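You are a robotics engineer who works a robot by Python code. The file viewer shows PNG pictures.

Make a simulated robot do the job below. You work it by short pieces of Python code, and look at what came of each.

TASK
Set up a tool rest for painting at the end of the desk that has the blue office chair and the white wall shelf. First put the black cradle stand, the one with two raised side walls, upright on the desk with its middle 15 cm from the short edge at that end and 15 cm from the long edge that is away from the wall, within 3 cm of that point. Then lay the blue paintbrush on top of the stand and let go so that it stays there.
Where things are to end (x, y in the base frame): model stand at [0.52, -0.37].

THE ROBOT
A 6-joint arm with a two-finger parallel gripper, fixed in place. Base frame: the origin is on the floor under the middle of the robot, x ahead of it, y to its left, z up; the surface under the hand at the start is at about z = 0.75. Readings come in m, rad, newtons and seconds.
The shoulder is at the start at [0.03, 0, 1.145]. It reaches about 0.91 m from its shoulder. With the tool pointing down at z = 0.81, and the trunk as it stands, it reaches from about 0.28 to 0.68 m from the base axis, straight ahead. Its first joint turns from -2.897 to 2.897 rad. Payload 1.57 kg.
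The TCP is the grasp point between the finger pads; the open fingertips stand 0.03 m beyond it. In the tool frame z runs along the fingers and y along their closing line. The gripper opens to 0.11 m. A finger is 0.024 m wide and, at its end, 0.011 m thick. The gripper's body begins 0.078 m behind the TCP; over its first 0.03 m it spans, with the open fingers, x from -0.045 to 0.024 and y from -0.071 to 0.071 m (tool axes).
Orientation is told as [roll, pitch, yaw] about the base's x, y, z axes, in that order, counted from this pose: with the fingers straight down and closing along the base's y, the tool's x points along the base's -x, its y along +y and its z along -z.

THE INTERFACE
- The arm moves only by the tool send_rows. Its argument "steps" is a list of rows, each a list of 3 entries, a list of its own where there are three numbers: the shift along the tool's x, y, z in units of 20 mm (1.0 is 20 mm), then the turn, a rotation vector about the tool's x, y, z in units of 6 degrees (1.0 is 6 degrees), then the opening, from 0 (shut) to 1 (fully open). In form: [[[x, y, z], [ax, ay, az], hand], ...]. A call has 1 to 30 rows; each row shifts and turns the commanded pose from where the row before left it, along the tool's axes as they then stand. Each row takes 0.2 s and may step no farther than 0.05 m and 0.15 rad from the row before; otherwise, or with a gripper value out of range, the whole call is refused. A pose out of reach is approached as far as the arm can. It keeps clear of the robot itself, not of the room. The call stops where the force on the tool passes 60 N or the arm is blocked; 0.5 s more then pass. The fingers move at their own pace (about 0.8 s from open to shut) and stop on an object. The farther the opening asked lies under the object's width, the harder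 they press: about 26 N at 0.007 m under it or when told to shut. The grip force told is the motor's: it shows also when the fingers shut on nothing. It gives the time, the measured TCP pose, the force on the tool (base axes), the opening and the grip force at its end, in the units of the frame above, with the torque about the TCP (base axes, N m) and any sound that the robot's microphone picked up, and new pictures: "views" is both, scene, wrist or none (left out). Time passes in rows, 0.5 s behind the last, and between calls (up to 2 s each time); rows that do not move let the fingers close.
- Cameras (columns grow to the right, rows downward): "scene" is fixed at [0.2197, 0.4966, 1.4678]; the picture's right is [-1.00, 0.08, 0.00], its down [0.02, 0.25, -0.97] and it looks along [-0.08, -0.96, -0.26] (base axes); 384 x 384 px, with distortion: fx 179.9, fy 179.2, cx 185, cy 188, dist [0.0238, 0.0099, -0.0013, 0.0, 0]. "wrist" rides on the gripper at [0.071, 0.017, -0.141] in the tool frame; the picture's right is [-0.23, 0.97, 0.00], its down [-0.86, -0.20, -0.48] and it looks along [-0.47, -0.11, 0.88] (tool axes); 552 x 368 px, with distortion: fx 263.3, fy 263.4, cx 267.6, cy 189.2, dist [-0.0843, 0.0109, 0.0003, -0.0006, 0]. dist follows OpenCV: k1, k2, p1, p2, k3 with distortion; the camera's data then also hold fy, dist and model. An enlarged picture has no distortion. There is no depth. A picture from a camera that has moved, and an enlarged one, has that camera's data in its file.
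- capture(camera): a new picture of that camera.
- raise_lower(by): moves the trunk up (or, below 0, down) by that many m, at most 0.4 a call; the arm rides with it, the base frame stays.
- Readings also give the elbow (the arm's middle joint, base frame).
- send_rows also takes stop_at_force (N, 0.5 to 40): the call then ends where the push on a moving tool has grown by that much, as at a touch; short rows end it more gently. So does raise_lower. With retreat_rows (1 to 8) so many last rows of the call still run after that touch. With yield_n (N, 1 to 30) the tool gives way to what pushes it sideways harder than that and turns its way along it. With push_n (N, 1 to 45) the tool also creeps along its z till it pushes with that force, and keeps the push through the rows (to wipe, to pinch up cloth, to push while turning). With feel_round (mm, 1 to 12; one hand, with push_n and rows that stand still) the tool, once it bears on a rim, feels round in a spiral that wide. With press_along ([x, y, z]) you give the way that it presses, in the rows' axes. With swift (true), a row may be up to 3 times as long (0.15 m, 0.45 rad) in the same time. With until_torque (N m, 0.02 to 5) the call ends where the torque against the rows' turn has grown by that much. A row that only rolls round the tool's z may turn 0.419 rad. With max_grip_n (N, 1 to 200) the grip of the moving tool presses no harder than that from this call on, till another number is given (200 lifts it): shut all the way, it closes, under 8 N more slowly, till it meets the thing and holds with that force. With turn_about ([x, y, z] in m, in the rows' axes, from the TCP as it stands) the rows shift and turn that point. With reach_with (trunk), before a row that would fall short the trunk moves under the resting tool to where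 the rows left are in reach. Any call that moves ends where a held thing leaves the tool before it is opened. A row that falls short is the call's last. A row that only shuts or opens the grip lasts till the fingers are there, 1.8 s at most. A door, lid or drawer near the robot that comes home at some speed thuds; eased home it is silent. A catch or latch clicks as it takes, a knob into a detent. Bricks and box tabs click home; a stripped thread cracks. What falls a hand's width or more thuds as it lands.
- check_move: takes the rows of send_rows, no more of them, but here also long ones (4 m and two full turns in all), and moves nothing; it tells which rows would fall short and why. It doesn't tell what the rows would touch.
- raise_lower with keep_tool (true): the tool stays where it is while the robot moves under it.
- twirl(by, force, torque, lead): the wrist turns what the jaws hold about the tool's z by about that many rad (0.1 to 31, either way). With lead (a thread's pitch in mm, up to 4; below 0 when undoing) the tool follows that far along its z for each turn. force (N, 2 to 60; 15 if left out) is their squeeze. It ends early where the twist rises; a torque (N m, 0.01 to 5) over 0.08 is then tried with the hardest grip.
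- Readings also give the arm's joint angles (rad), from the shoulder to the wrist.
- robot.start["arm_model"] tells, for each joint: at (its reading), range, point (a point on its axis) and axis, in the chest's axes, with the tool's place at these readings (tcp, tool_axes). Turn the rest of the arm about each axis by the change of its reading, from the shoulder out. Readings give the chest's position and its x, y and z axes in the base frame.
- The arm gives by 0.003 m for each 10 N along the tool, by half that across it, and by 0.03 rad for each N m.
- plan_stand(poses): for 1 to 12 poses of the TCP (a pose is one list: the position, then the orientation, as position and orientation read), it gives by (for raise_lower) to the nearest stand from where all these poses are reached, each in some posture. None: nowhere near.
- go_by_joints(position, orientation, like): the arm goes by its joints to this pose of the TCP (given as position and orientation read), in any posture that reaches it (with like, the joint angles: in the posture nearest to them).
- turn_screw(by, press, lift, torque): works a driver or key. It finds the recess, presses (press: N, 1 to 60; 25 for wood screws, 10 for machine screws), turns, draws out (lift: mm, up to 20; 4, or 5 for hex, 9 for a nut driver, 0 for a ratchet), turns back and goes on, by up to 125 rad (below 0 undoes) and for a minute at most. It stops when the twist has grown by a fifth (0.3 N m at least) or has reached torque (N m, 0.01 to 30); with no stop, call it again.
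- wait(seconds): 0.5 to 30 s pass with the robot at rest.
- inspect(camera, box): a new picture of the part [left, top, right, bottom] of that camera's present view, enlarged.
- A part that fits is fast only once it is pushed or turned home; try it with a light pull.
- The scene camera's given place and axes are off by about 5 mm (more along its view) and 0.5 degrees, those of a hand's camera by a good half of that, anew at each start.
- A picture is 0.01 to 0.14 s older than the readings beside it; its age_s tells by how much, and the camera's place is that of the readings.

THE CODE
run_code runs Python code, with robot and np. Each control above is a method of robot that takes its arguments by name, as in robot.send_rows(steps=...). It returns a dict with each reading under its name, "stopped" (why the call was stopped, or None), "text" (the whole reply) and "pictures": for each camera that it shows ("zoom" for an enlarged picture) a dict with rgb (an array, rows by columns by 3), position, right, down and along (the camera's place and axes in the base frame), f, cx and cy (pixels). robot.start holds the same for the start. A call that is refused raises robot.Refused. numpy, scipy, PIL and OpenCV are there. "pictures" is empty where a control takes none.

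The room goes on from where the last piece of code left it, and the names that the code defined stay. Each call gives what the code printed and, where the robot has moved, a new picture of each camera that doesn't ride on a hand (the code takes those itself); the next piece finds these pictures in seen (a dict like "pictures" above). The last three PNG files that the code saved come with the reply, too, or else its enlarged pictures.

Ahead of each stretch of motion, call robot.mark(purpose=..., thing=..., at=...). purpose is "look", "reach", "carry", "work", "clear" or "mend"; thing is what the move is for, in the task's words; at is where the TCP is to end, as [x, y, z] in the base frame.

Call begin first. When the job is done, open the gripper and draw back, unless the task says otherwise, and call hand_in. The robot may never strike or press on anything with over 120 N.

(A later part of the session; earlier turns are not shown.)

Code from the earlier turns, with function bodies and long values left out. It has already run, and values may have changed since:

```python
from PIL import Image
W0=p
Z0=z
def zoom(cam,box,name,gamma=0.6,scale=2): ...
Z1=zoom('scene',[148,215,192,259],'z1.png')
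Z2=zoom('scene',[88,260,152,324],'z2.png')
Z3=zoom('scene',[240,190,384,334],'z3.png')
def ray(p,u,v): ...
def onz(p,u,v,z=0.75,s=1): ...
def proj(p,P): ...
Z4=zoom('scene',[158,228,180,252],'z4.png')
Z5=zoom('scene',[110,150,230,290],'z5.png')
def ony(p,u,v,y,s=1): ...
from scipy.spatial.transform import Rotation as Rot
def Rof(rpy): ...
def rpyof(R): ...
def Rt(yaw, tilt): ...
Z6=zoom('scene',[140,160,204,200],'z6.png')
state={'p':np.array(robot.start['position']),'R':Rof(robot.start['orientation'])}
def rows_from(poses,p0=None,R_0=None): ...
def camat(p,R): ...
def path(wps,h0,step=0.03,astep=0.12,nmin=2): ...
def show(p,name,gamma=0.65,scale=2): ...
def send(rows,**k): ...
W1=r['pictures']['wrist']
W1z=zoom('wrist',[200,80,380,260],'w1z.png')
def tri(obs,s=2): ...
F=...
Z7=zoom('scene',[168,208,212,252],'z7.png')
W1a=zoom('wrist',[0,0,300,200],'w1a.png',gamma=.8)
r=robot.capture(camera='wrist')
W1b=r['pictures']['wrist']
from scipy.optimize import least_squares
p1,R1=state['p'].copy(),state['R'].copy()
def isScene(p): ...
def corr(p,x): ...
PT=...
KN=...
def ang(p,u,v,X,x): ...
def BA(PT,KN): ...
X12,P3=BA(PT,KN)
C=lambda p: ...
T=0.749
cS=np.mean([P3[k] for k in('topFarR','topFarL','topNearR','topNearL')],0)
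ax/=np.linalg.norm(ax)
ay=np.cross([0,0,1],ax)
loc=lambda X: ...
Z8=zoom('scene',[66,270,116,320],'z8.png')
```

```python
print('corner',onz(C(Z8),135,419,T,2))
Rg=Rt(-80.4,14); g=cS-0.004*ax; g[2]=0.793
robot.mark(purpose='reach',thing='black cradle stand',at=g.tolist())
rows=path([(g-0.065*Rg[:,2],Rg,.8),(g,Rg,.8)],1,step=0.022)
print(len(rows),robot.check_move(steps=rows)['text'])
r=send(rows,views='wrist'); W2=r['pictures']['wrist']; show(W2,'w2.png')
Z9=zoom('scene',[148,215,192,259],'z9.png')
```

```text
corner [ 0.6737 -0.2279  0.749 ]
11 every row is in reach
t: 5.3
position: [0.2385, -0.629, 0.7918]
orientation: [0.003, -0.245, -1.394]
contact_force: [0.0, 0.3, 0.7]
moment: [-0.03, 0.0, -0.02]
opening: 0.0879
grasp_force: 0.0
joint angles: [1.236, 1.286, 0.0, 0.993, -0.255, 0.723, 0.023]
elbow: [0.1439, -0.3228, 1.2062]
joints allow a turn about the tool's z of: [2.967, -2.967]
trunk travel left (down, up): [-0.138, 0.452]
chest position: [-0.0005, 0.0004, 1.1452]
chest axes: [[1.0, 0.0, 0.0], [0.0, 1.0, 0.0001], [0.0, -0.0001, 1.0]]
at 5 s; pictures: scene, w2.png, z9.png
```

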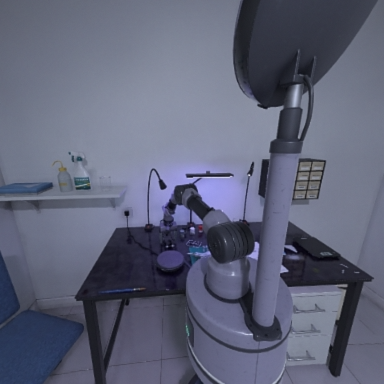

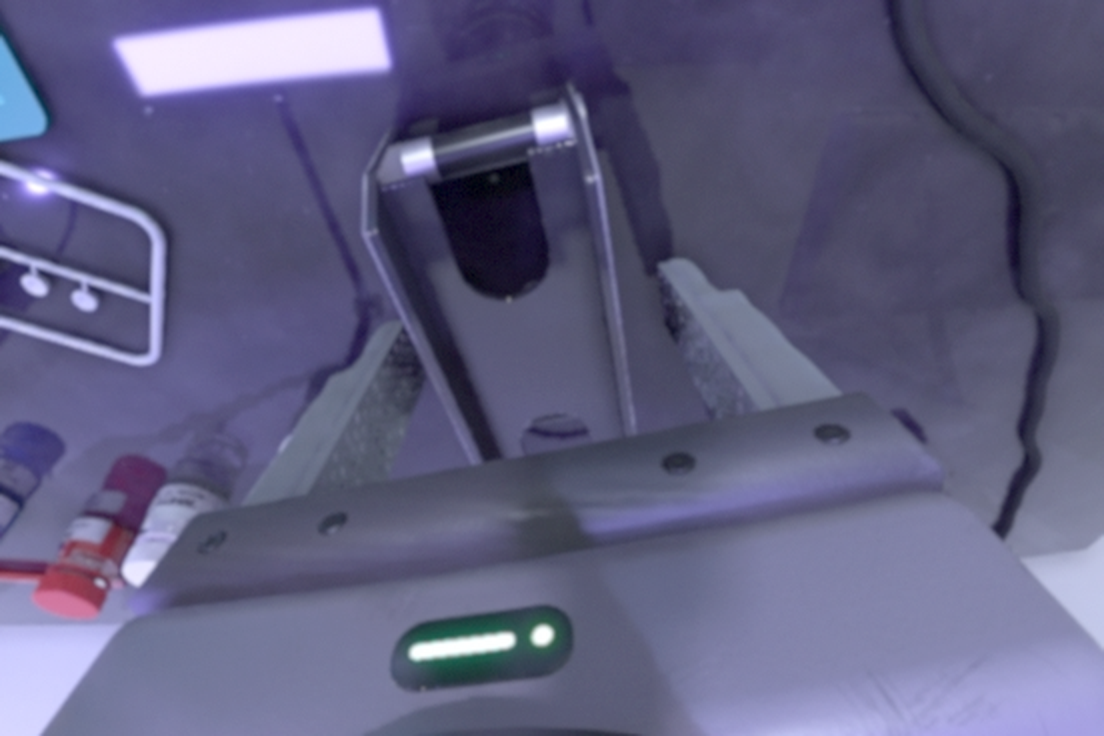

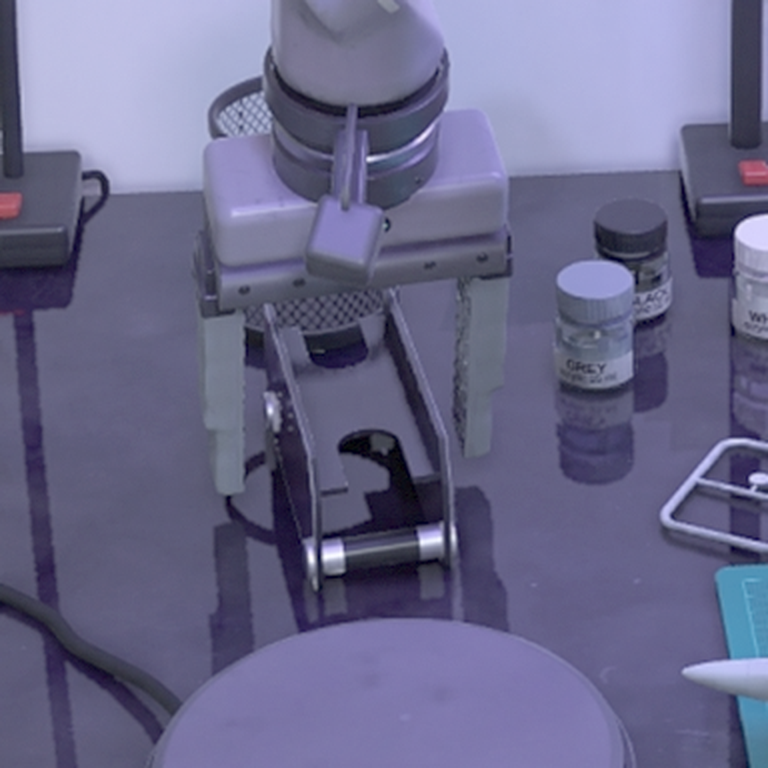

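```python
pg,Rg_m=state['p'].copy(),state['R'].copy()
for n,(u,v,z) in dict(topNearR=(371,233,.804),topNearL=(592,180,.804),notchNear=(509,301,.791),notchFar=(553,413,.791)).items(): print(n,loc(onz(C(W2),u,v,z,2)))
print(tri([(C(W2),371,233),(C(W1z),577,187)]),tri([(C(W2),592,180),(C(W1z),757,234)]),tri([(C(W2),509,301),(C(W1z),614,289)]))
r=send([[[0,0,0],[0,0,0],0.0]],views='wrist'); W3=r['pictures']['wrist']; show(W3,'w3.png')
```

```text
topNearR [-0.0569 -0.0246  0.804 ]
topNearL [-0.0571  0.0247  0.804 ]
notchNear [-0.0234 -0.0015  0.791 ]
notchFar [0.023  0.0017 0.791 ]
(array([ 0.2049, -0.5784,  0.8022]), array([0.0005, 0.0005])) (array([ 0.2538, -0.5682,  0.8057]), array([0.0007, 0.0007])) (array([ 0.2339, -0.6036,  0.7958]), array([0.0004, 0.0004]))
t: 6.5
position: [0.2385, -0.6287, 0.792]
orientation: [0.002, -0.245, -1.402]
contact_force: [-0.6, 0.7, 0.2]
mean force: [0.25, -0.17, 0.13]
moment: [-0.07, -0.02, -0.03]
opening: 0.0526
grasp_force: 26.0
joint angles: [1.236, 1.285, 0.0, 0.995, -0.255, 0.721, 0.031]
elbow: [0.1437, -0.3204, 1.2072]
joints allow a turn about the tool's z of: [2.967, -2.967]
trunk travel left (down, up): [-0.138, 0.452]
chest position: [-0.0005, 0.0006, 1.1452]
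chest axes: [[1.0, 0.0, 0.0], [0.0, 1.0, 0.0], [0.0, 0.0, 1.0]]
at 7 s; pictures: scene, w3.png
```

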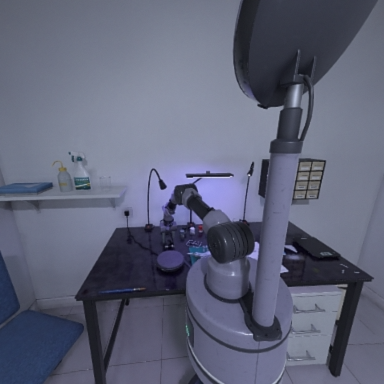

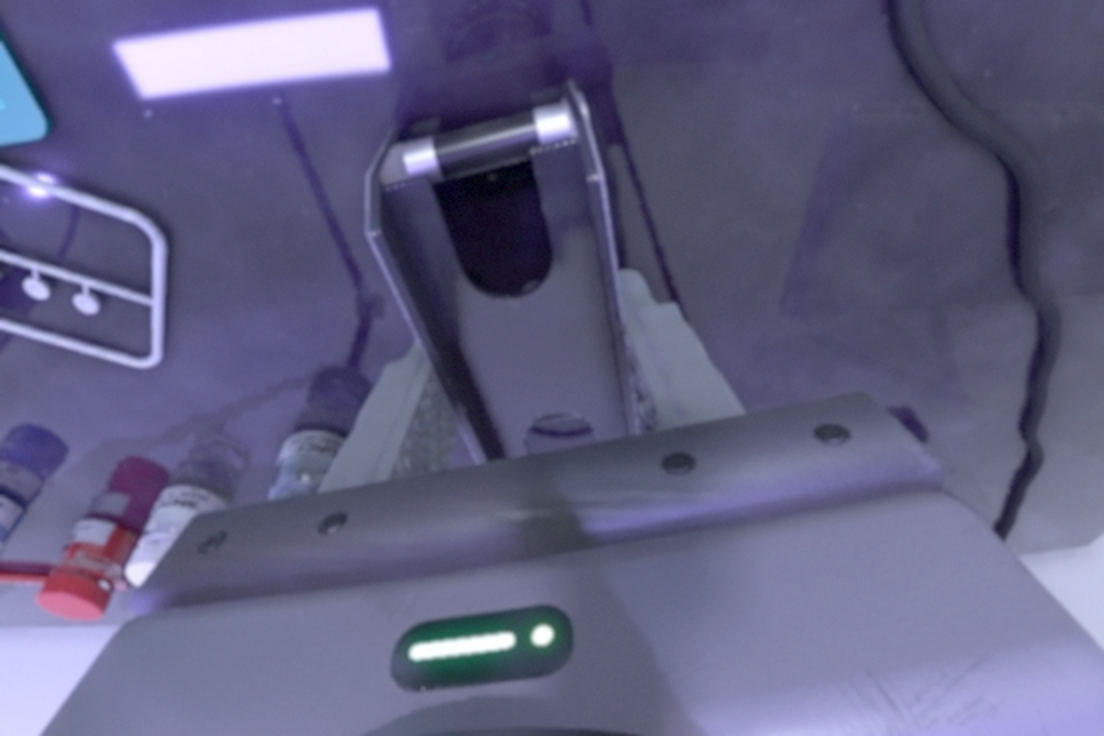

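```python
pg,Rg_m=state['p'].copy(),state['R'].copy()
Rz=lambda d:Rot.from_euler('z',d,degrees=True).as_matrix()
dY=-1.0-np.degrees(r['orientation'][2])
tgt=np.array([0.520,-0.372,pg[2]])
robot.mark(purpose='carry',thing='black cradle stand',at=tgt.tolist())
rows=path([(pg+[0.002,0.003,0.03],Rg_m,0),(pg+[0.04,0.028,0.057],Rz(dY*.12)@Rg_m,0),(tgt+[-0.03,-0.035,0.057],Rz(dY*.88)@Rg_m,0),(tgt+[0,0,0.028],Rz(dY)@Rg_m,0),(tgt+[0,0,0.010],Rz(dY)@Rg_m,0)],0,step=0.025,astep=.1)
print(len(rows),robot.check_move(steps=rows)['text'])
r=send(rows,views='wrist'); W4=r['pictures']['wrist']; show(W4,'w4.png')
Z10=zoom('scene',[76,230,156,310],'z10.png')
```

```text
20 every row is in reach
t: 8.0
position: [0.2715, -0.6045, 0.8466]
orientation: [-0.005, -0.247, -1.261]
contact_force: [-0.2, 0.2, -0.9]
moment: [0.04, 0.02, -0.04]
opening: 0.0526
grasp_force: 26.4
joint angles: [1.182, 1.124, 0.0, 1.152, -0.227, 0.719, -0.077]
elbow: [0.1521, -0.3011, 1.258]
joints allow a turn about the tool's z of: [2.967, -2.967]
the forearm leant on something, up to 23 N
trunk travel left (down, up): [-0.138, 0.452]
chest position: [-0.0008, 0.0001, 1.1451]
chest axes: [[1.0, 0.0, 0.0003], [0.0, 1.0, 0.0005], [-0.0003, -0.0005, 1.0]]
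stops so far: 1
stopped in row 6: the arm was blocked (forearm on something outside); the commanded pose is now the measured one
at 8 s; pictures: scene, w4.png, z10.png
```

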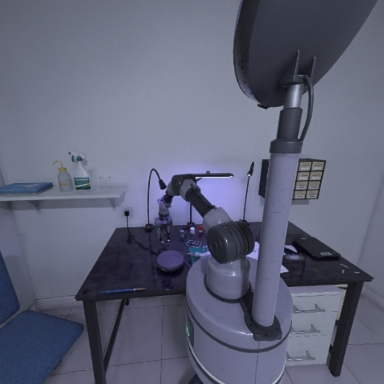

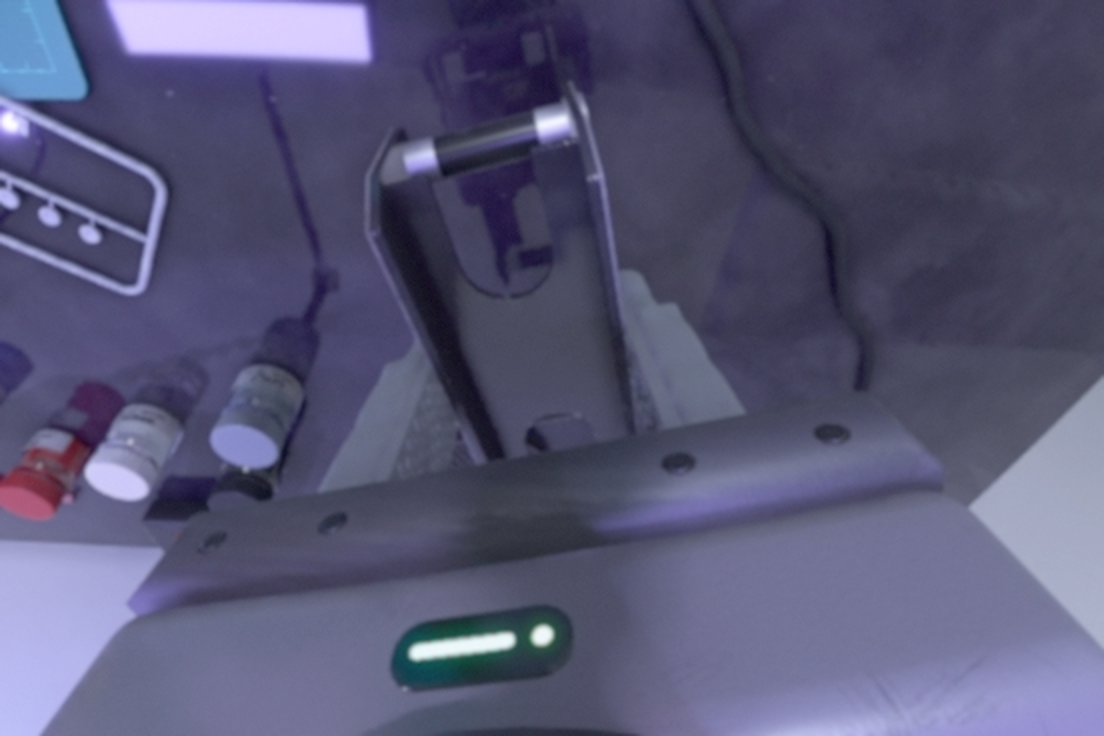

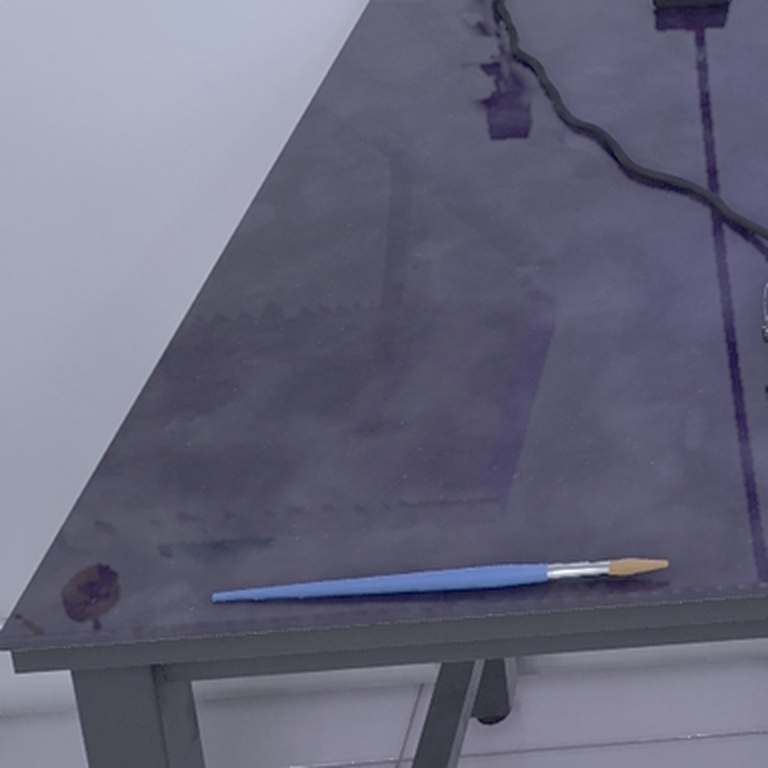

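```python
rb=r
Z11=zoom('scene',[140,160,204,200],'z11.png')
Z12=zoom('scene',[110,150,230,290],'z12.png')
d=np.dstack([Z6['rgb'][...,1],Z11['rgb'][...,1],Z11['rgb'][...,1]])
d2=np.dstack([Z5['rgb'][...,1],Z12['rgb'][...,1],Z12['rgb'][...,1]])
Image.fromarray(np.hstack([d,d2])).resize((1536,768),Image.LANCZOS).save('d.png')
```

```text
at 8 s; pictures: z11.png, z12.png, d.png
```

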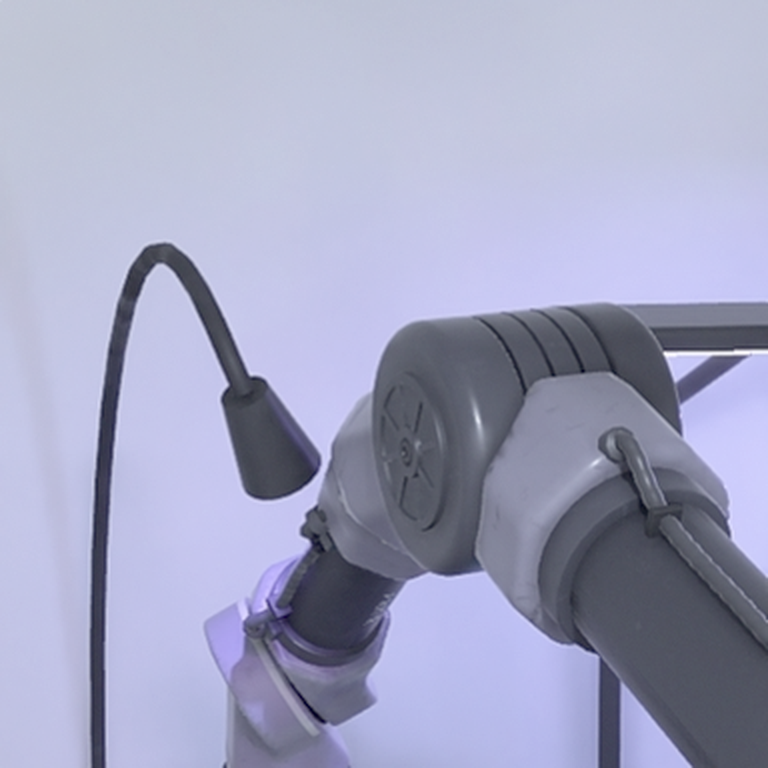

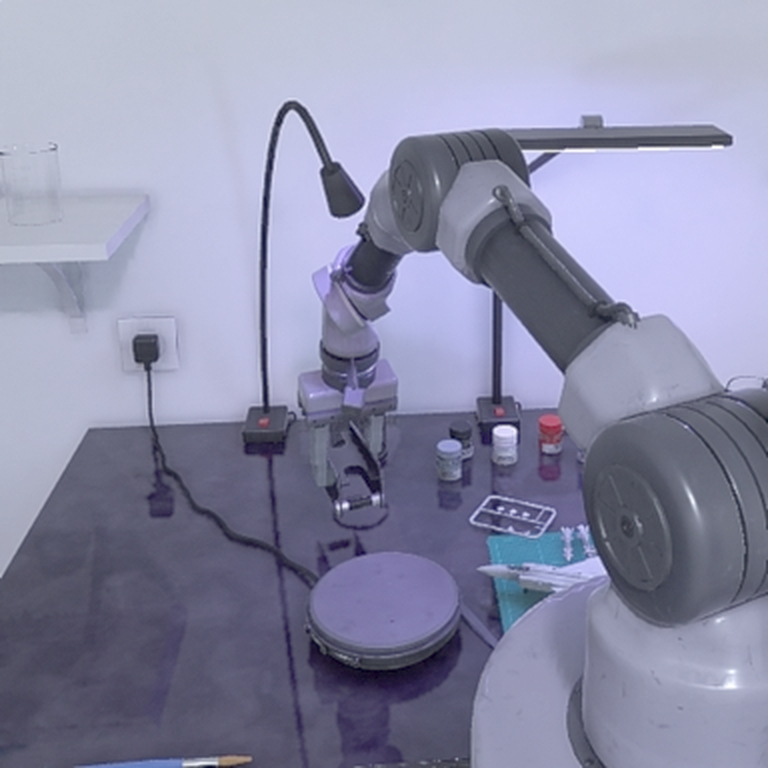

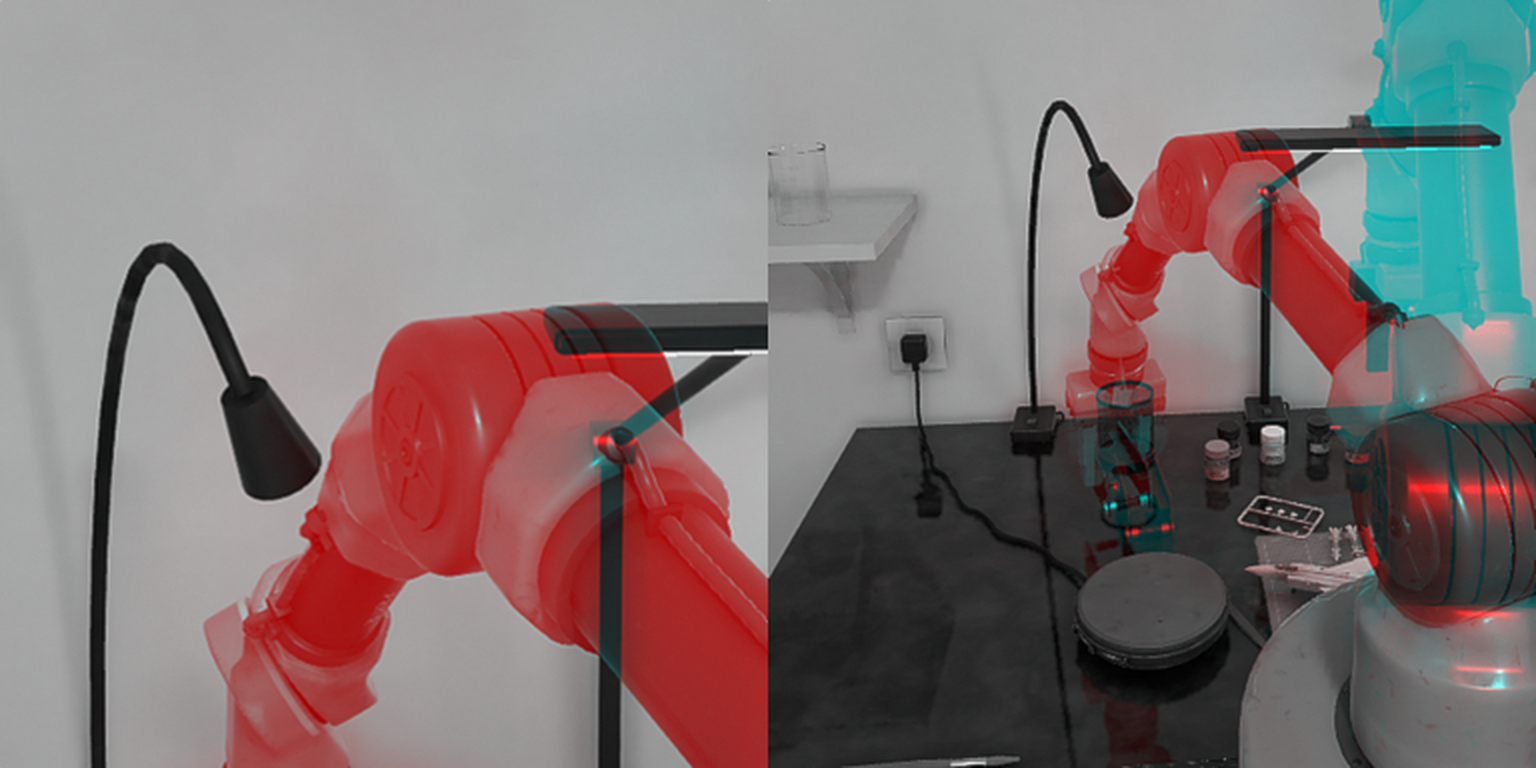

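```python
AM=robot.start['arm_model']; CH=np.array([-0.0005,0.0006,1.1452])
def fk(q,dz=0):
    Rr=np.eye(3); t=np.zeros(3); pts=[]; axs=[]
    for i in range(7):
        P=np.array(AM['point'][i]); a=np.array(AM['axis'][i])
        pts.append(Rr@P+t); axs.append(Rr@a)
        if np.linalg.norm(a)>0:
            Q=Rot.from_rotvec(a/np.linalg.norm(a)*(q[i]-AM['at'][i])).as_matrix()
            t=t+Rr@(P-Q@P); Rr=Rr@Q
    o=CH+[0,0,dz]
    return np.array(pts)+o,Rr@np.array(AM['tcp'])+t+o,Rr@np.array(AM['tool_axes']).T,np.array(axs)
qb=np.array(rb['joint angles']); pts,tcp,Rr,axs=fk(qb); print(pts,tcp,rpyof(Rr),axs[4])
for y in np.arange(-.65,-.34,.05):
    H=ony(C(Z6),285,472,y,2); a,b=pts[4],pts[5]; d=(b-a)/np.linalg.norm(b-a); s=(H-a)@d
    print(H,'s',round(s,3),'dist to forearm axis',np.linalg.norm(H-a-s*d).round(3),'rim r',(np.linalg.norm(ony(C(Z6),321,460,y,2)-ony(C(Z6),247,492,y,2))/2).round(3))
cur=np.array([(98,760),(98,600),(103,480),(112,370),(125,300),(140,265),(160,252),(180,265),(205,305),(225,345),(243,388),(285,478)],float)
cur=np.array([np.interp(np.linspace(0,11,400),range(12),cur[:,i]) for i in(0,1)]).T
def mirror(p):
    q=dict(p); M=np.array([1,1,-1.])
    for k in('right','down','along'): q[k]=p[k]*M
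    q['position']=p['position']*M+[0,0,2*T]; return q
print('base',onz(C(Z5),266,410,.772,2))
for Wp,uv in [(W1,(592,170)),(W1,(605,90)),(W1,(620,10)),(W3,(678,300)),(W3,(622,150)),(W3,(586,10)),(W0,(382,468)),(W0,(430,408))]:
    c6=C(Z6); m=mirror(C(Wp))
    o=[tri([(c6,*c),(m,*uv)]) for c in cur]; e=np.array([x[1][0] for x in o])
    idx=[i for i in range(1,399) if e[i]<e[i-1] and e[i]<=e[i+1] and e[i]<.01]
    print(uv,[(cur[i].round(),o[i][0],e[i].round(4)) for i in idx])
def enh(p,name,box,lo,hi,sc=4):
    g=p['rgb'][box[1]:box[3],box[0]:box[2]].astype(float); g=np.clip((g-lo)/(hi-lo),0,1)*255
    I=Image.fromarray(g.astype(np.uint8)); I.resize((I.width*sc,I.height*sc),Image.BICUBIC).save(name)
enh(W0,'e0.png',(150,0,450,260),10,80); enh(W1,'e1.png',(180,0,450,240),15,100); enh(W3,'e3.png',(150,0,450,220),10,100)
```

```text
[[ 0.0295  0.0006  0.9833]
 [ 0.0295  0.0006  1.1452]
 [ 0.0647 -0.0854  1.1896]
 [ 0.1528 -0.3004  1.2605]
 [ 0.1911 -0.3938  1.2227]
 [ 0.2533 -0.5454  1.083 ]
 [ 0.2582 -0.562   1.0151]] [ 0.2704 -0.6026  0.8474] [-0.005  -0.2478 -1.2596] [ 0.2886 -0.7045 -0.6483]
[ 0.2568 -0.65    1.1546] s 0.244 dist to forearm axis 0.124 rim r 0.022
[ 0.2551 -0.6     1.1682] s 0.199 dist to forearm axis 0.1 rim r 0.021
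[ 0.2533 -0.55    1.1819] s 0.154 dist to forearm axis 0.078 rim r 0.02
[ 0.2516 -0.5     1.1955] s 0.11 dist to forearm axis 0.06 rim r 0.019
[ 0.2499 -0.45    1.2091] s 0.065 dist to forearm axis 0.05 rim r 0.018
[ 0.2481 -0.4     1.2227] s 0.021 dist to forearm axis 0.053 rim r 0.017
[ 0.2464 -0.35    1.2363] s -0.024 dist to forearm axis 0.068 rim r 0.016
base [ 0.403  -0.8874  0.772 ]
(592, 170) [(array([116., 350.]), array([ 0.3476, -0.6797,  1.2188]), np.float64(0.0001))]
(605, 90) [(array([139., 267.]), array([ 0.3229, -0.5847,  1.281 ]), np.float64(0.0))]
(620, 10) [(array([195., 289.]), array([ 0.2886, -0.4879,  1.2868]), np.float64(0.0))]
(678, 300) [(array([ 98., 619.]), array([ 0.3853, -0.8243,  1.0139]), np.float64(0.0001))]
(622, 150) [(array([112., 376.]), array([ 0.3569, -0.7355,  1.1923]), np.float64(0.0001))]
(586, 10) [(array([137., 272.]), array([ 0.3259, -0.6037,  1.2753]), np.float64(0.0001))]
(382, 468) [(array([ 99., 584.]), array([ 0.3823, -0.8173,  1.0394]), np.float64(0.0002))]
(430, 408) [(array([110., 400.]), array([ 0.3606, -0.7491,  1.1747]), np.float64(0.0))]
at 8 s; pictures: e0.png, e1.png, e3.png
```

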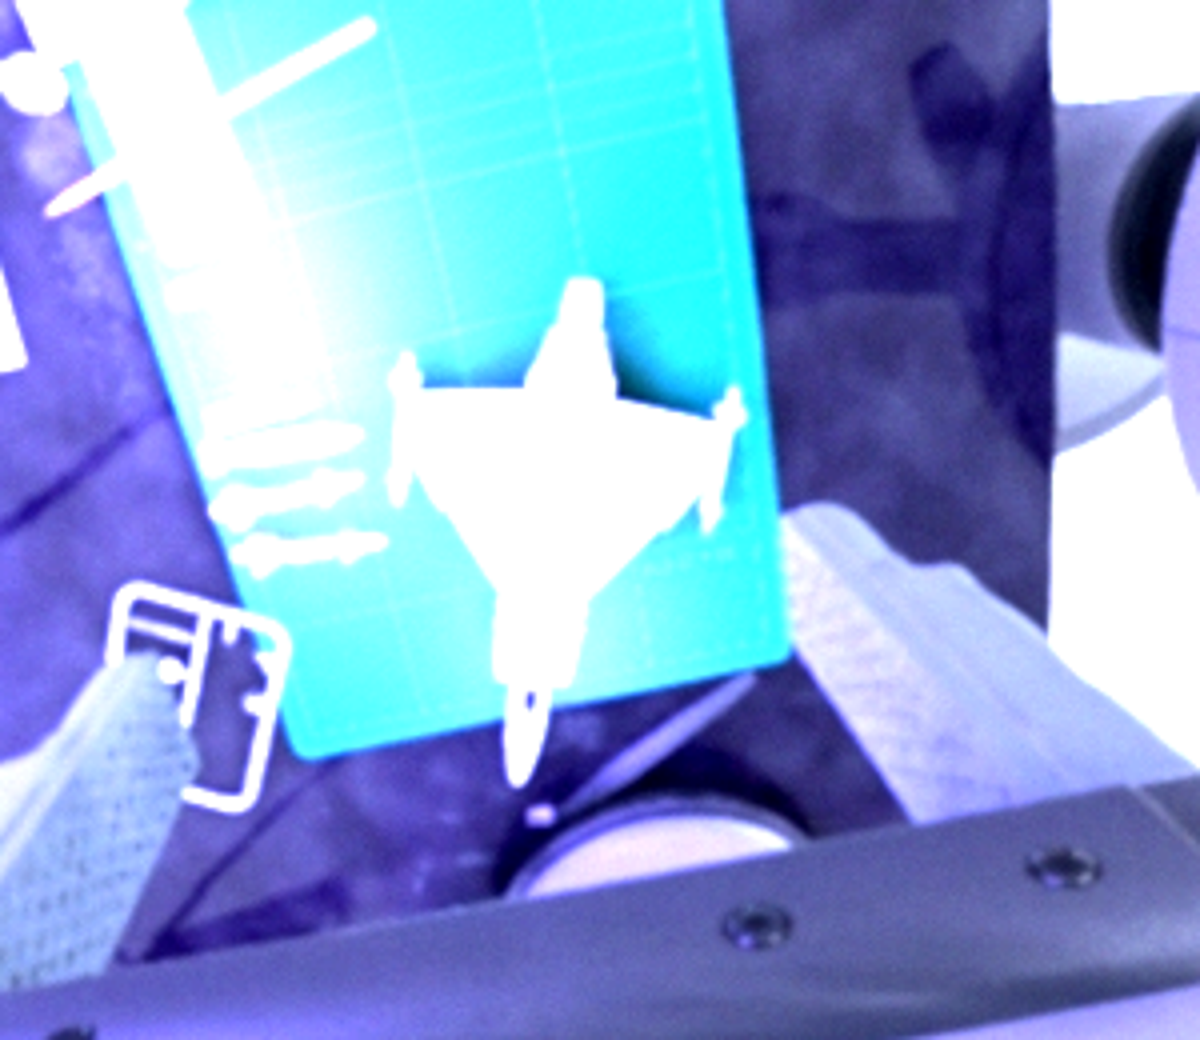

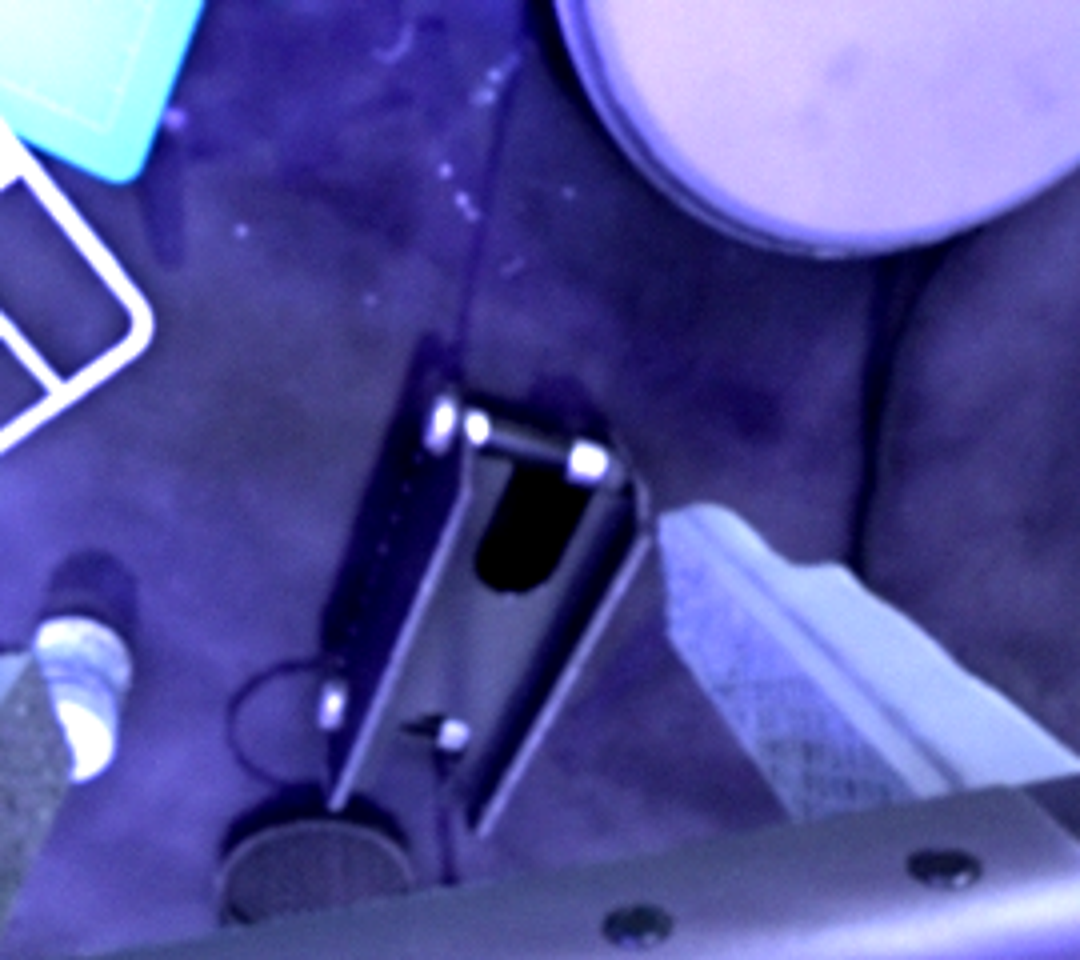

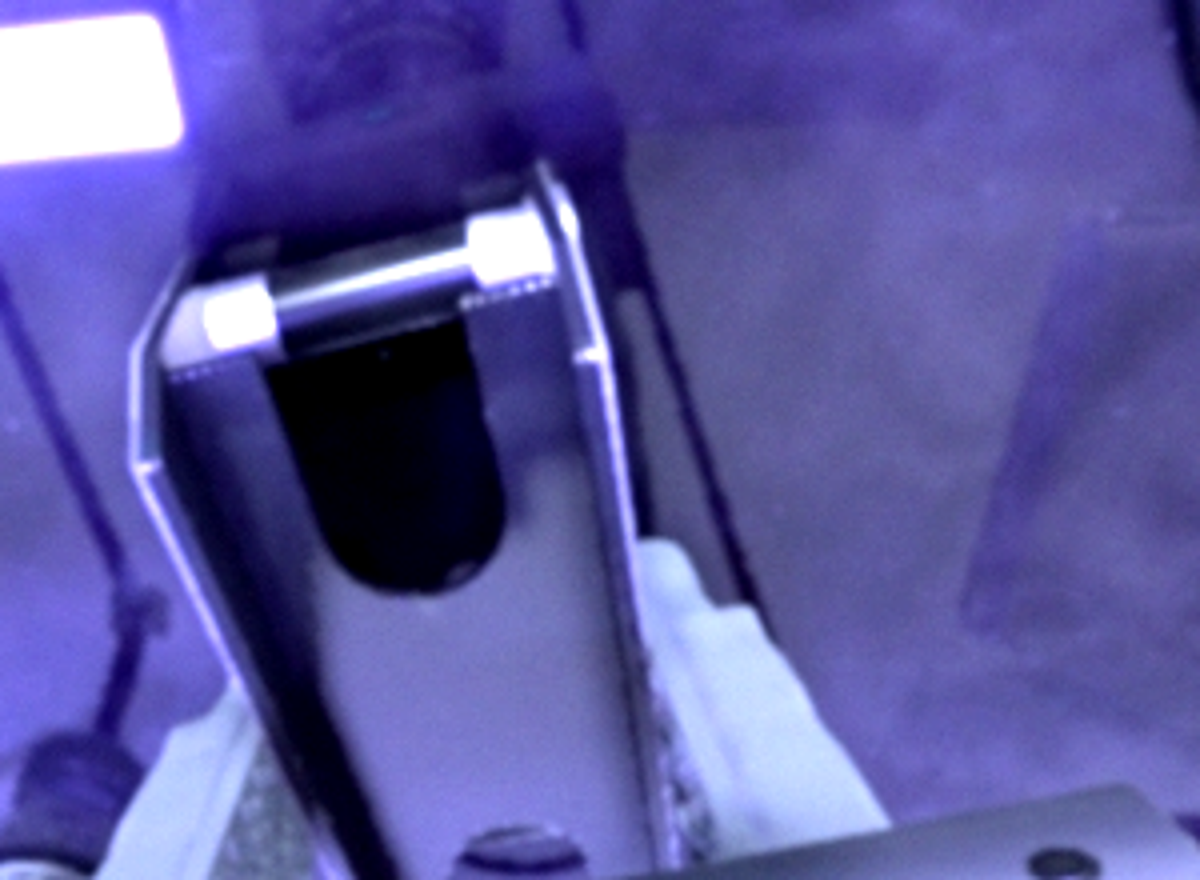

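```python
def ik(p,R,q0,dz=0):
    idx=[0,1,3,4,5,6]
    def f(x):
        q=np.zeros(7); q[idx]=x; _,t,Rr,_=fk(q,dz)
        return np.r_[t-p,0.3*Rot.from_matrix(Rr@R.T).as_rotvec()]
    s=least_squares(f,np.array(q0)[idx]); q=np.zeros(7); q[idx]=s.x; return q,np.linalg.norm(s.fun)
c11=C(Z11)
print([ (proj(c11,p)*2+.5).round() for p in pts])
LAMP=[ony(C(Z6),285,472,y,2) for y in np.arange(-.47,-.32,.01)]   # all plausible places of the head
def segd(P,a,b):
    t=np.clip((P-a)@(b-a)/((b-a)@(b-a)),0,1); return np.linalg.norm(P-a-t*(b-a))
def clear(q,dz,L=LAMP):
    p,t,Rr,a=fk(q,dz)
    caps=[(p[1],p[3],.06),(p[3]-.03*a[3],p[3]+.03*a[3],.065),(p[4]-.09*a[4],p[4]+.02*a[4],.05),(p[4],p[5],.045),(p[5],p[6],.05)]
    return min(segd(P,A,B)-r_-.019 for P in L for A,B,r_ in caps)
print('now',clear(qb,0))
for dz in (0,-.07,-.13):
  for rr in (0.65,0.67,0.68,0.69,0.70):
    o=[]
    for z in (0.817,0.845):
        az=np.radians(-59.6); p=np.array([0.0295+rr*np.cos(az),rr*np.sin(az),z])
        q,e=ik(p,Rt(-60,14),qb,dz); o.append((round(clear(q,dz),3),round(q[3],2),round(e,4)))
    print(dz,rr,np.array(o).ravel())
print('cable',[onz(C(Z10),u,v,.753,2) for u,v in [(515,50),(565,115),(630,165),(710,200),(765,240)]])
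```

```text
[array([1045., 1611.]), array([1078., 1116.]), array([878., 835.]), array([525., 438.]), array([419., 472.]), array([293., 661.]), array([289., 772.])]
now -0.01630153027536649
0 0.65 [-0.051  1.11   0.    -0.061  1.14   0.   ]
0 0.67 [-0.043  0.96   0.    -0.055  0.99   0.   ]
0 0.68 [-0.037  0.88   0.    -0.05   0.91   0.   ]
0 0.69 [-0.027  0.78   0.    -0.043  0.81   0.   ]
0 0.7 [-0.014  0.66   0.    -0.032  0.7    0.   ]
-0.07 0.65 [-0.031  1.16   0.    -0.04   1.16   0.   ]
-0.07 0.67 [-0.022  1.02   0.    -0.033  1.02   0.   ]
-0.07 0.68 [-0.015  0.94   0.    -0.027  0.94   0.   ]
-0.07 0.69 [-0.006  0.84   0.    -0.019  0.85   0.   ]
-0.07 0.7 [ 0.006  0.74   0.    -0.008  0.74   0.   ]
-0.13 0.65 [-0.005  1.16   0.    -0.015  1.14   0.   ]
-0.13 0.67 [ 0.005  1.01   0.    -0.005  0.99   0.   ]
-0.13 0.68 [0.012 0.93  0.    0.001 0.91  0.   ]
-0.13 0.69 [0.021 0.84  0.    0.01  0.81  0.   ]
-0.13 0.7 [0.033 0.73  0.    0.021 0.7   0.   ]
cable [array([ 0.5311, -0.7643,  0.753 ]), array([ 0.4752, -0.6656,  0.753 ]), array([ 0.4183, -0.5962,  0.753 ]), array([ 0.3581, -0.549 ,  0.753 ]), array([ 0.3179, -0.5012,  0.753 ])]
at 8 s; pictures: none, as the robot has not moved
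```

```python
for zz in (.96,.983):
    P=np.array([onz(C(Z5),u,v,zz,2) for u,v in [(590,580),(540,605),(505,638),(483,675),(473,720)]]+[onz(C(Z3),u,v,zz,2) for u,v in [(235,465),(275,520),(298,590)]])
    print(zz,P[:,:2].round(3).tolist(),np.linalg.norm(P[:,:2],axis=1))
y0=np.degrees(rpyof(Rg_m)[2])
Ry=lambda yaw:Rz(yaw-y0)@Rg_m
pol=lambda rr,az,z:np.array([0.0295+rr*np.cos(np.radians(az)),rr*np.sin(np.radians(az)),z])
def poses_of(rows):
    p,R=state['p'].copy(),state['R'].copy(); o=[]
    for d,w,h in rows:
        p=p+R@np.array(d)*.02; R=R@Rot.from_rotvec(np.array(w)*np.radians(6)).as_matrix(); o.append((p,R))
    return o
def audit(rows,q,dz):
    for p,R in poses_of(rows):
        q,e=ik(p,R,q,dz); print(p,q.round(2),'clear',round(clear(q,dz),3),round(e,4))
    return q
A=pol(0.672,-69.5,0.82); RA=Ry(-71)
rows1=path([(A,RA,0)],0,step=.02); q=audit(rows1,qb,0)
for dz in(-.03,-.07,-.1,-.13):
    q,e=ik(A,RA,q,dz); print(dz,clear(q,dz))
sv=dict(state); state.update(p=A,R=RA)
WP=[(pol(0.703,-64,0.82),Ry(-64),0),(pol(0.703,-56,0.82),Ry(-55),0),(pol(0.67,-47,0.82),Ry(-32),0),(tgt+[0,-0.012,0.024],Ry(-3),0),(tgt+[0,0,0.010],Ry(-1),0)]
rows2=path(WP,0,step=.025,astep=.1); audit(rows2,q,-.13); state.update(sv)
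```

```text
0.96 [[0.058, -0.182], [0.104, -0.155], [0.136, -0.121], [0.156, -0.084], [0.167, -0.044], [-0.185, -0.034], [-0.182, 0.014], [-0.163, 0.065]] [0.1913 0.1869 0.1818 0.1776 0.173  0.1881 0.1828 0.1754]
0.983 [[0.066, -0.151], [0.109, -0.126], [0.14, -0.093], [0.159, -0.058], [0.17, -0.019], [-0.167, -0.01], [-0.164, 0.036], [-0.146, 0.085]] [0.1648 0.1664 0.1675 0.1693 0.1707 0.167  0.1681 0.1686]
[ 0.2704 -0.6087  0.8422] [ 1.19  1.15  0.    1.11 -0.23  0.74 -0.09] clear -0.014 0.0
[ 0.2682 -0.617   0.8333] [ 1.2   1.19  0.    1.05 -0.22  0.76 -0.13] clear -0.01 0.0
[ 0.2659 -0.6253  0.8244] [ 1.21  1.24  0.    0.99 -0.22  0.78 -0.16] clear -0.008 0.0
[ 0.2648 -0.6294  0.82  ] [ 1.21  1.26  0.    0.95 -0.21  0.8  -0.18] clear -0.006 0.0
-0.03 0.0007407161954953896
-0.07 0.012837250950322041
-0.1 0.023030374110011343
-0.13 0.031719139415258404
[ 0.2746 -0.6303  0.82  ] [ 1.2   1.04  0.    0.96 -0.28  1.04 -0.25] clear 0.03 0.0
[ 0.2938 -0.6313  0.82  ] [ 1.17  1.08  0.    0.89 -0.3   1.09 -0.27] clear 0.028 0.0
[ 0.317  -0.6318  0.82  ] [ 1.14  1.13  0.    0.79 -0.31  1.14 -0.3 ] clear 0.03 0.0
[ 0.3392 -0.6318  0.82  ] [ 1.12  1.18  0.    0.68 -0.33  1.21 -0.34] clear 0.037 0.0
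[ 0.361  -0.6269  0.82  ] [ 1.09  1.22  0.    0.6  -0.35  1.26 -0.36] clear 0.043 0.0
[ 0.3824 -0.6154  0.82  ] [ 1.05  1.22  0.    0.6  -0.35  1.27 -0.37] clear 0.045 0.0
[ 0.4025 -0.6004  0.82  ] [ 1.02  1.2   0.    0.64 -0.34  1.24 -0.36] clear 0.042 0.0
[ 0.4203 -0.5849  0.82  ] [ 0.98  1.18  0.    0.68 -0.33  1.21 -0.36] clear 0.037 0.0
[ 0.4362 -0.5691  0.82  ] [ 0.96  1.16  0.    0.73 -0.3   1.18 -0.4 ] clear 0.032 0.0
[ 0.4512 -0.5505  0.82  ] [ 0.93  1.13  0.    0.8  -0.27  1.15 -0.45] clear 0.026 0.0
[ 0.465  -0.5303  0.82  ] [ 0.9   1.09  0.    0.86 -0.24  1.11 -0.5 ] clear 0.022 0.0
[ 0.4769 -0.5096  0.82  ] [ 0.87  1.06  0.    0.93 -0.21  1.07 -0.56] clear 0.021 0.0
[ 0.4866 -0.4895  0.82  ] [ 0.85  1.03  0.    0.99 -0.19  1.04 -0.62] clear 0.021 0.0
[ 0.4953 -0.4697  0.8199] [ 0.82  1.    0.    1.05 -0.15  1.01 -0.69] clear 0.024 0.0
[ 0.5037 -0.4492  0.8196] [ 0.8   0.98  0.    1.1  -0.13  0.99 -0.77] clear 0.028 0.0
[ 0.5111 -0.4289  0.819 ] [ 0.77  0.96  0.    1.15 -0.1   0.97 -0.85] clear 0.033 0.0
[ 0.5167 -0.4092  0.8181] [ 0.75  0.93  0.    1.19 -0.07  0.95 -0.93] clear 0.035 0.0
[ 0.5197 -0.3909  0.8167] [ 0.73  0.92  0.    1.24 -0.04  0.94 -1.02] clear 0.038 0.0
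[ 0.52   -0.3779  0.8109] [ 0.72  0.91  0.    1.28 -0.02  0.91 -1.07] clear 0.04 0.0
[ 0.52  -0.372  0.802] [ 0.71  0.91  0.    1.3  -0.    0.88 -1.08] clear 0.041 0.0
at 8 s; pictures: none, as the robot has not moved
```

```python
A=pol(0.668,-70.5,0.82); RA=Ry(-72)
robot.mark(purpose='mend',thing='black cradle stand',at=A.tolist())
r=send(path([(A,RA,0)],0,step=.02))
if not r['stopped']:
    r=robot.raise_lower(by=-0.13,keep_tool=True); print(r['text'])
    state['p']=np.array(r['position']); state['R']=Rof(r['orientation'])
Z13=zoom('scene',[110,150,230,290],'z13.png')
```

```text
t: 9.4
position: [0.2526, -0.6275, 0.8204]
orientation: [-0.005, -0.247, -1.261]
contact_force: [-0.7, 0.1, -1.8]
moment: [-0.02, -0.02, -0.01]
opening: 0.0526
grasp_force: 25.6
joint angles: [1.227, 1.229, 0.0, 1.016, -0.218, 0.752, -0.145]
elbow: [0.1418, -0.3149, 1.2244]
joints allow a turn about the tool's z of: [3.142, -2.793]
the forearm leant on something, up to 6 N
trunk travel left (down, up): [-0.138, 0.452]
chest position: [-0.0005, 0.0004, 1.1452]
chest axes: [[1.0, 0.0, 0.0], [0.0, 1.0, 0.0001], [0.0, -0.0001, 1.0]]
stops so far: 1
t: 12.0
position: [0.2529, -0.6279, 0.8206]
orientation: [-0.001, -0.242, -1.254]
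contact_force: [-0.6, 0.0, -1.5]
moment: [-0.01, -0.02, -0.03]
opening: 0.0526
grasp_force: 25.5
joint angles: [1.229, 1.004, 0.0, 1.04, -0.278, 1.0, -0.236]
elbow: [0.1335, -0.2895, 1.1656]
trunk travel left (down, up): [-0.008, 0.582]
chest position: [0.0003, -0.0005, 1.0154]
chest axes: [[1.0, 0.0, 0.0], [0.0, 1.0, 0.0001], [0.0, -0.0001, 1.0]]
stops so far: 1
at 12 s; pictures: scene, z13.png
```

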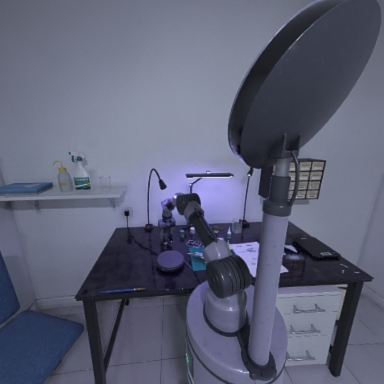

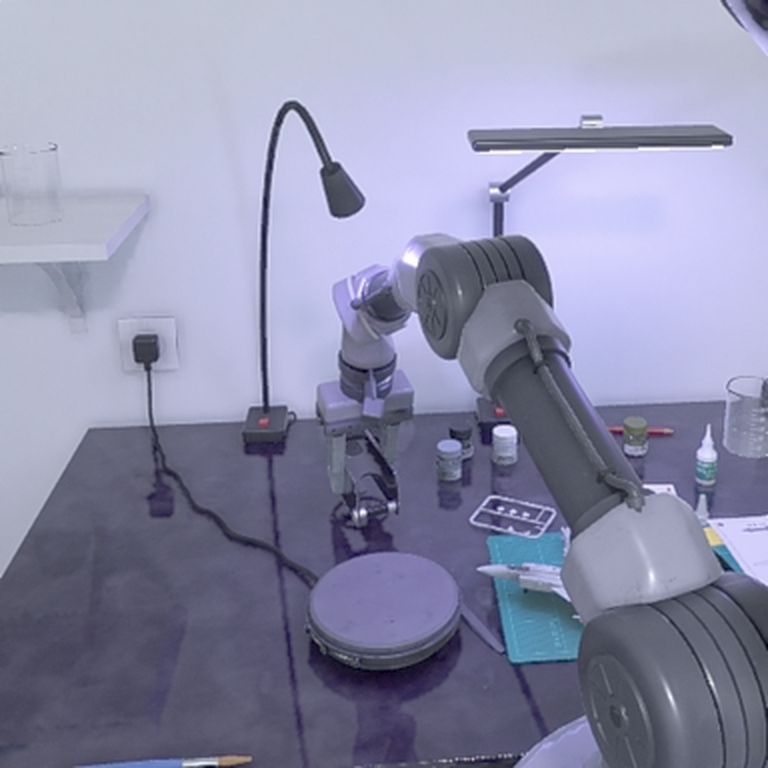

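```python
WP=[(pol(0.699,-64,0.82),Ry(-64),0),(pol(0.698,-52,0.82),Ry(-50),0),(pol(0.665,-43.5,0.82),Ry(-26),0),(tgt+[0.002,-0.010,0.022],Ry(-3),0),(tgt+[0,0,0.009],Ry(-1),0)]
rows2=path(WP,0,step=.025,astep=.1); audit(rows2,np.array(r['joint angles']),-.13)
ck=robot.check_move(steps=rows2)['text']; print(ck)
if 'every row' in ck:
    robot.mark(purpose='carry',thing='black cradle stand',at=tgt.tolist())
    r=send(rows2,views='wrist'); W5=r['pictures']['wrist']; show(W5,'w5.png')
    Z14=zoom('scene',[76,230,156,310],'z14.png')
```

```text
[ 0.2627 -0.628   0.8205] [ 1.21  1.02  0.    1.01 -0.28  1.02 -0.24] clear 0.031 0.0
[ 0.282  -0.6282  0.8203] [ 1.19  1.05  0.    0.95 -0.29  1.05 -0.26] clear 0.028 0.0
[ 0.3055 -0.6282  0.8201] [ 1.16  1.09  0.    0.87 -0.3   1.1  -0.28] clear 0.027 0.0
[ 0.3281 -0.6283  0.82  ] [ 1.13  1.13  0.    0.78 -0.31  1.16 -0.31] clear 0.03 0.0
[ 0.3497 -0.6269  0.82  ] [ 1.1   1.18  0.    0.68 -0.33  1.22 -0.35] clear 0.037 0.0
[ 0.3715 -0.62    0.82  ] [ 1.07  1.21  0.    0.62 -0.34  1.25 -0.37] clear 0.042 0.0
[ 0.3929 -0.6084  0.82  ] [ 1.04  1.22  0.    0.61 -0.34  1.26 -0.37] clear 0.044 0.0
[ 0.4134 -0.5936  0.82  ] [ 1.    1.2   0.    0.64 -0.33  1.24 -0.37] clear 0.043 0.0
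[ 0.4325 -0.5771  0.82  ] [ 0.96  1.18  0.    0.68 -0.32  1.22 -0.37] clear 0.038 0.0
[ 0.4497 -0.5602  0.82  ] [ 0.93  1.16  0.    0.72 -0.31  1.19 -0.37] clear 0.034 0.0
[ 0.4646 -0.5439  0.82  ] [ 0.9   1.14  0.    0.77 -0.3   1.16 -0.39] clear 0.032 0.0
[ 0.4792 -0.5249  0.82  ] [ 0.87  1.11  0.    0.82 -0.27  1.13 -0.45] clear 0.031 0.0
[ 0.4927 -0.5037  0.82  ] [ 0.84  1.08  0.    0.88 -0.24  1.1  -0.52] clear 0.03 0.0
[ 0.5038 -0.4819  0.82  ] [ 0.82  1.05  0.    0.95 -0.21  1.06 -0.58] clear 0.032 0.0
[ 0.5111 -0.4613  0.82  ] [ 0.79  1.02  0.    1.01 -0.17  1.03 -0.65] clear 0.033 0.0
[ 0.5149 -0.4425  0.8198] [ 0.78  0.99  0.    1.08 -0.14  1.   -0.74] clear 0.034 0.0
[ 0.5181 -0.4241  0.8191] [ 0.76  0.96  0.    1.14 -0.11  0.97 -0.82] clear 0.035 0.0
[ 0.5205 -0.4063  0.8177] [ 0.74  0.94  0.    1.19 -0.08  0.95 -0.91] clear 0.037 0.0
[ 0.5218 -0.3897  0.8155] [ 0.73  0.92  0.    1.23 -0.05  0.94 -1.  ] clear 0.039 0.0
[ 0.5215 -0.3775  0.81  ] [ 0.72  0.91  0.    1.27 -0.02  0.91 -1.06] clear 0.041 0.0
[ 0.52  -0.372  0.801] [ 0.71  0.91  0.    1.3  -0.    0.88 -1.08] clear 0.041 0.0
every row is in reach
t: 16.7
position: [0.5177, -0.3735, 0.8063]
orientation: [-0.001, -0.245, -0.021]
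contact_force: [0.4, -3.2, 13.5]
moment: [0.08, 0.15, -0.01]
opening: 0.0524
grasp_force: 25.6
joint angles: [0.714, 0.901, 0.0, 1.306, -0.005, 0.883, -1.079]
elbow: [0.2502, -0.1899, 1.2017]
joints allow a turn about the tool's z of: [4.014, -1.92]
trunk travel left (down, up): [-0.008, 0.582]
chest position: [-0.0015, 0.0001, 1.0138]
chest axes: [[1.0, 0.0, 0.0007], [0.0, 1.0, -0.0002], [-0.0007, 0.0002, 1.0]]
stops so far: 1
at 17 s; pictures: scene, w5.png, z14.png
```

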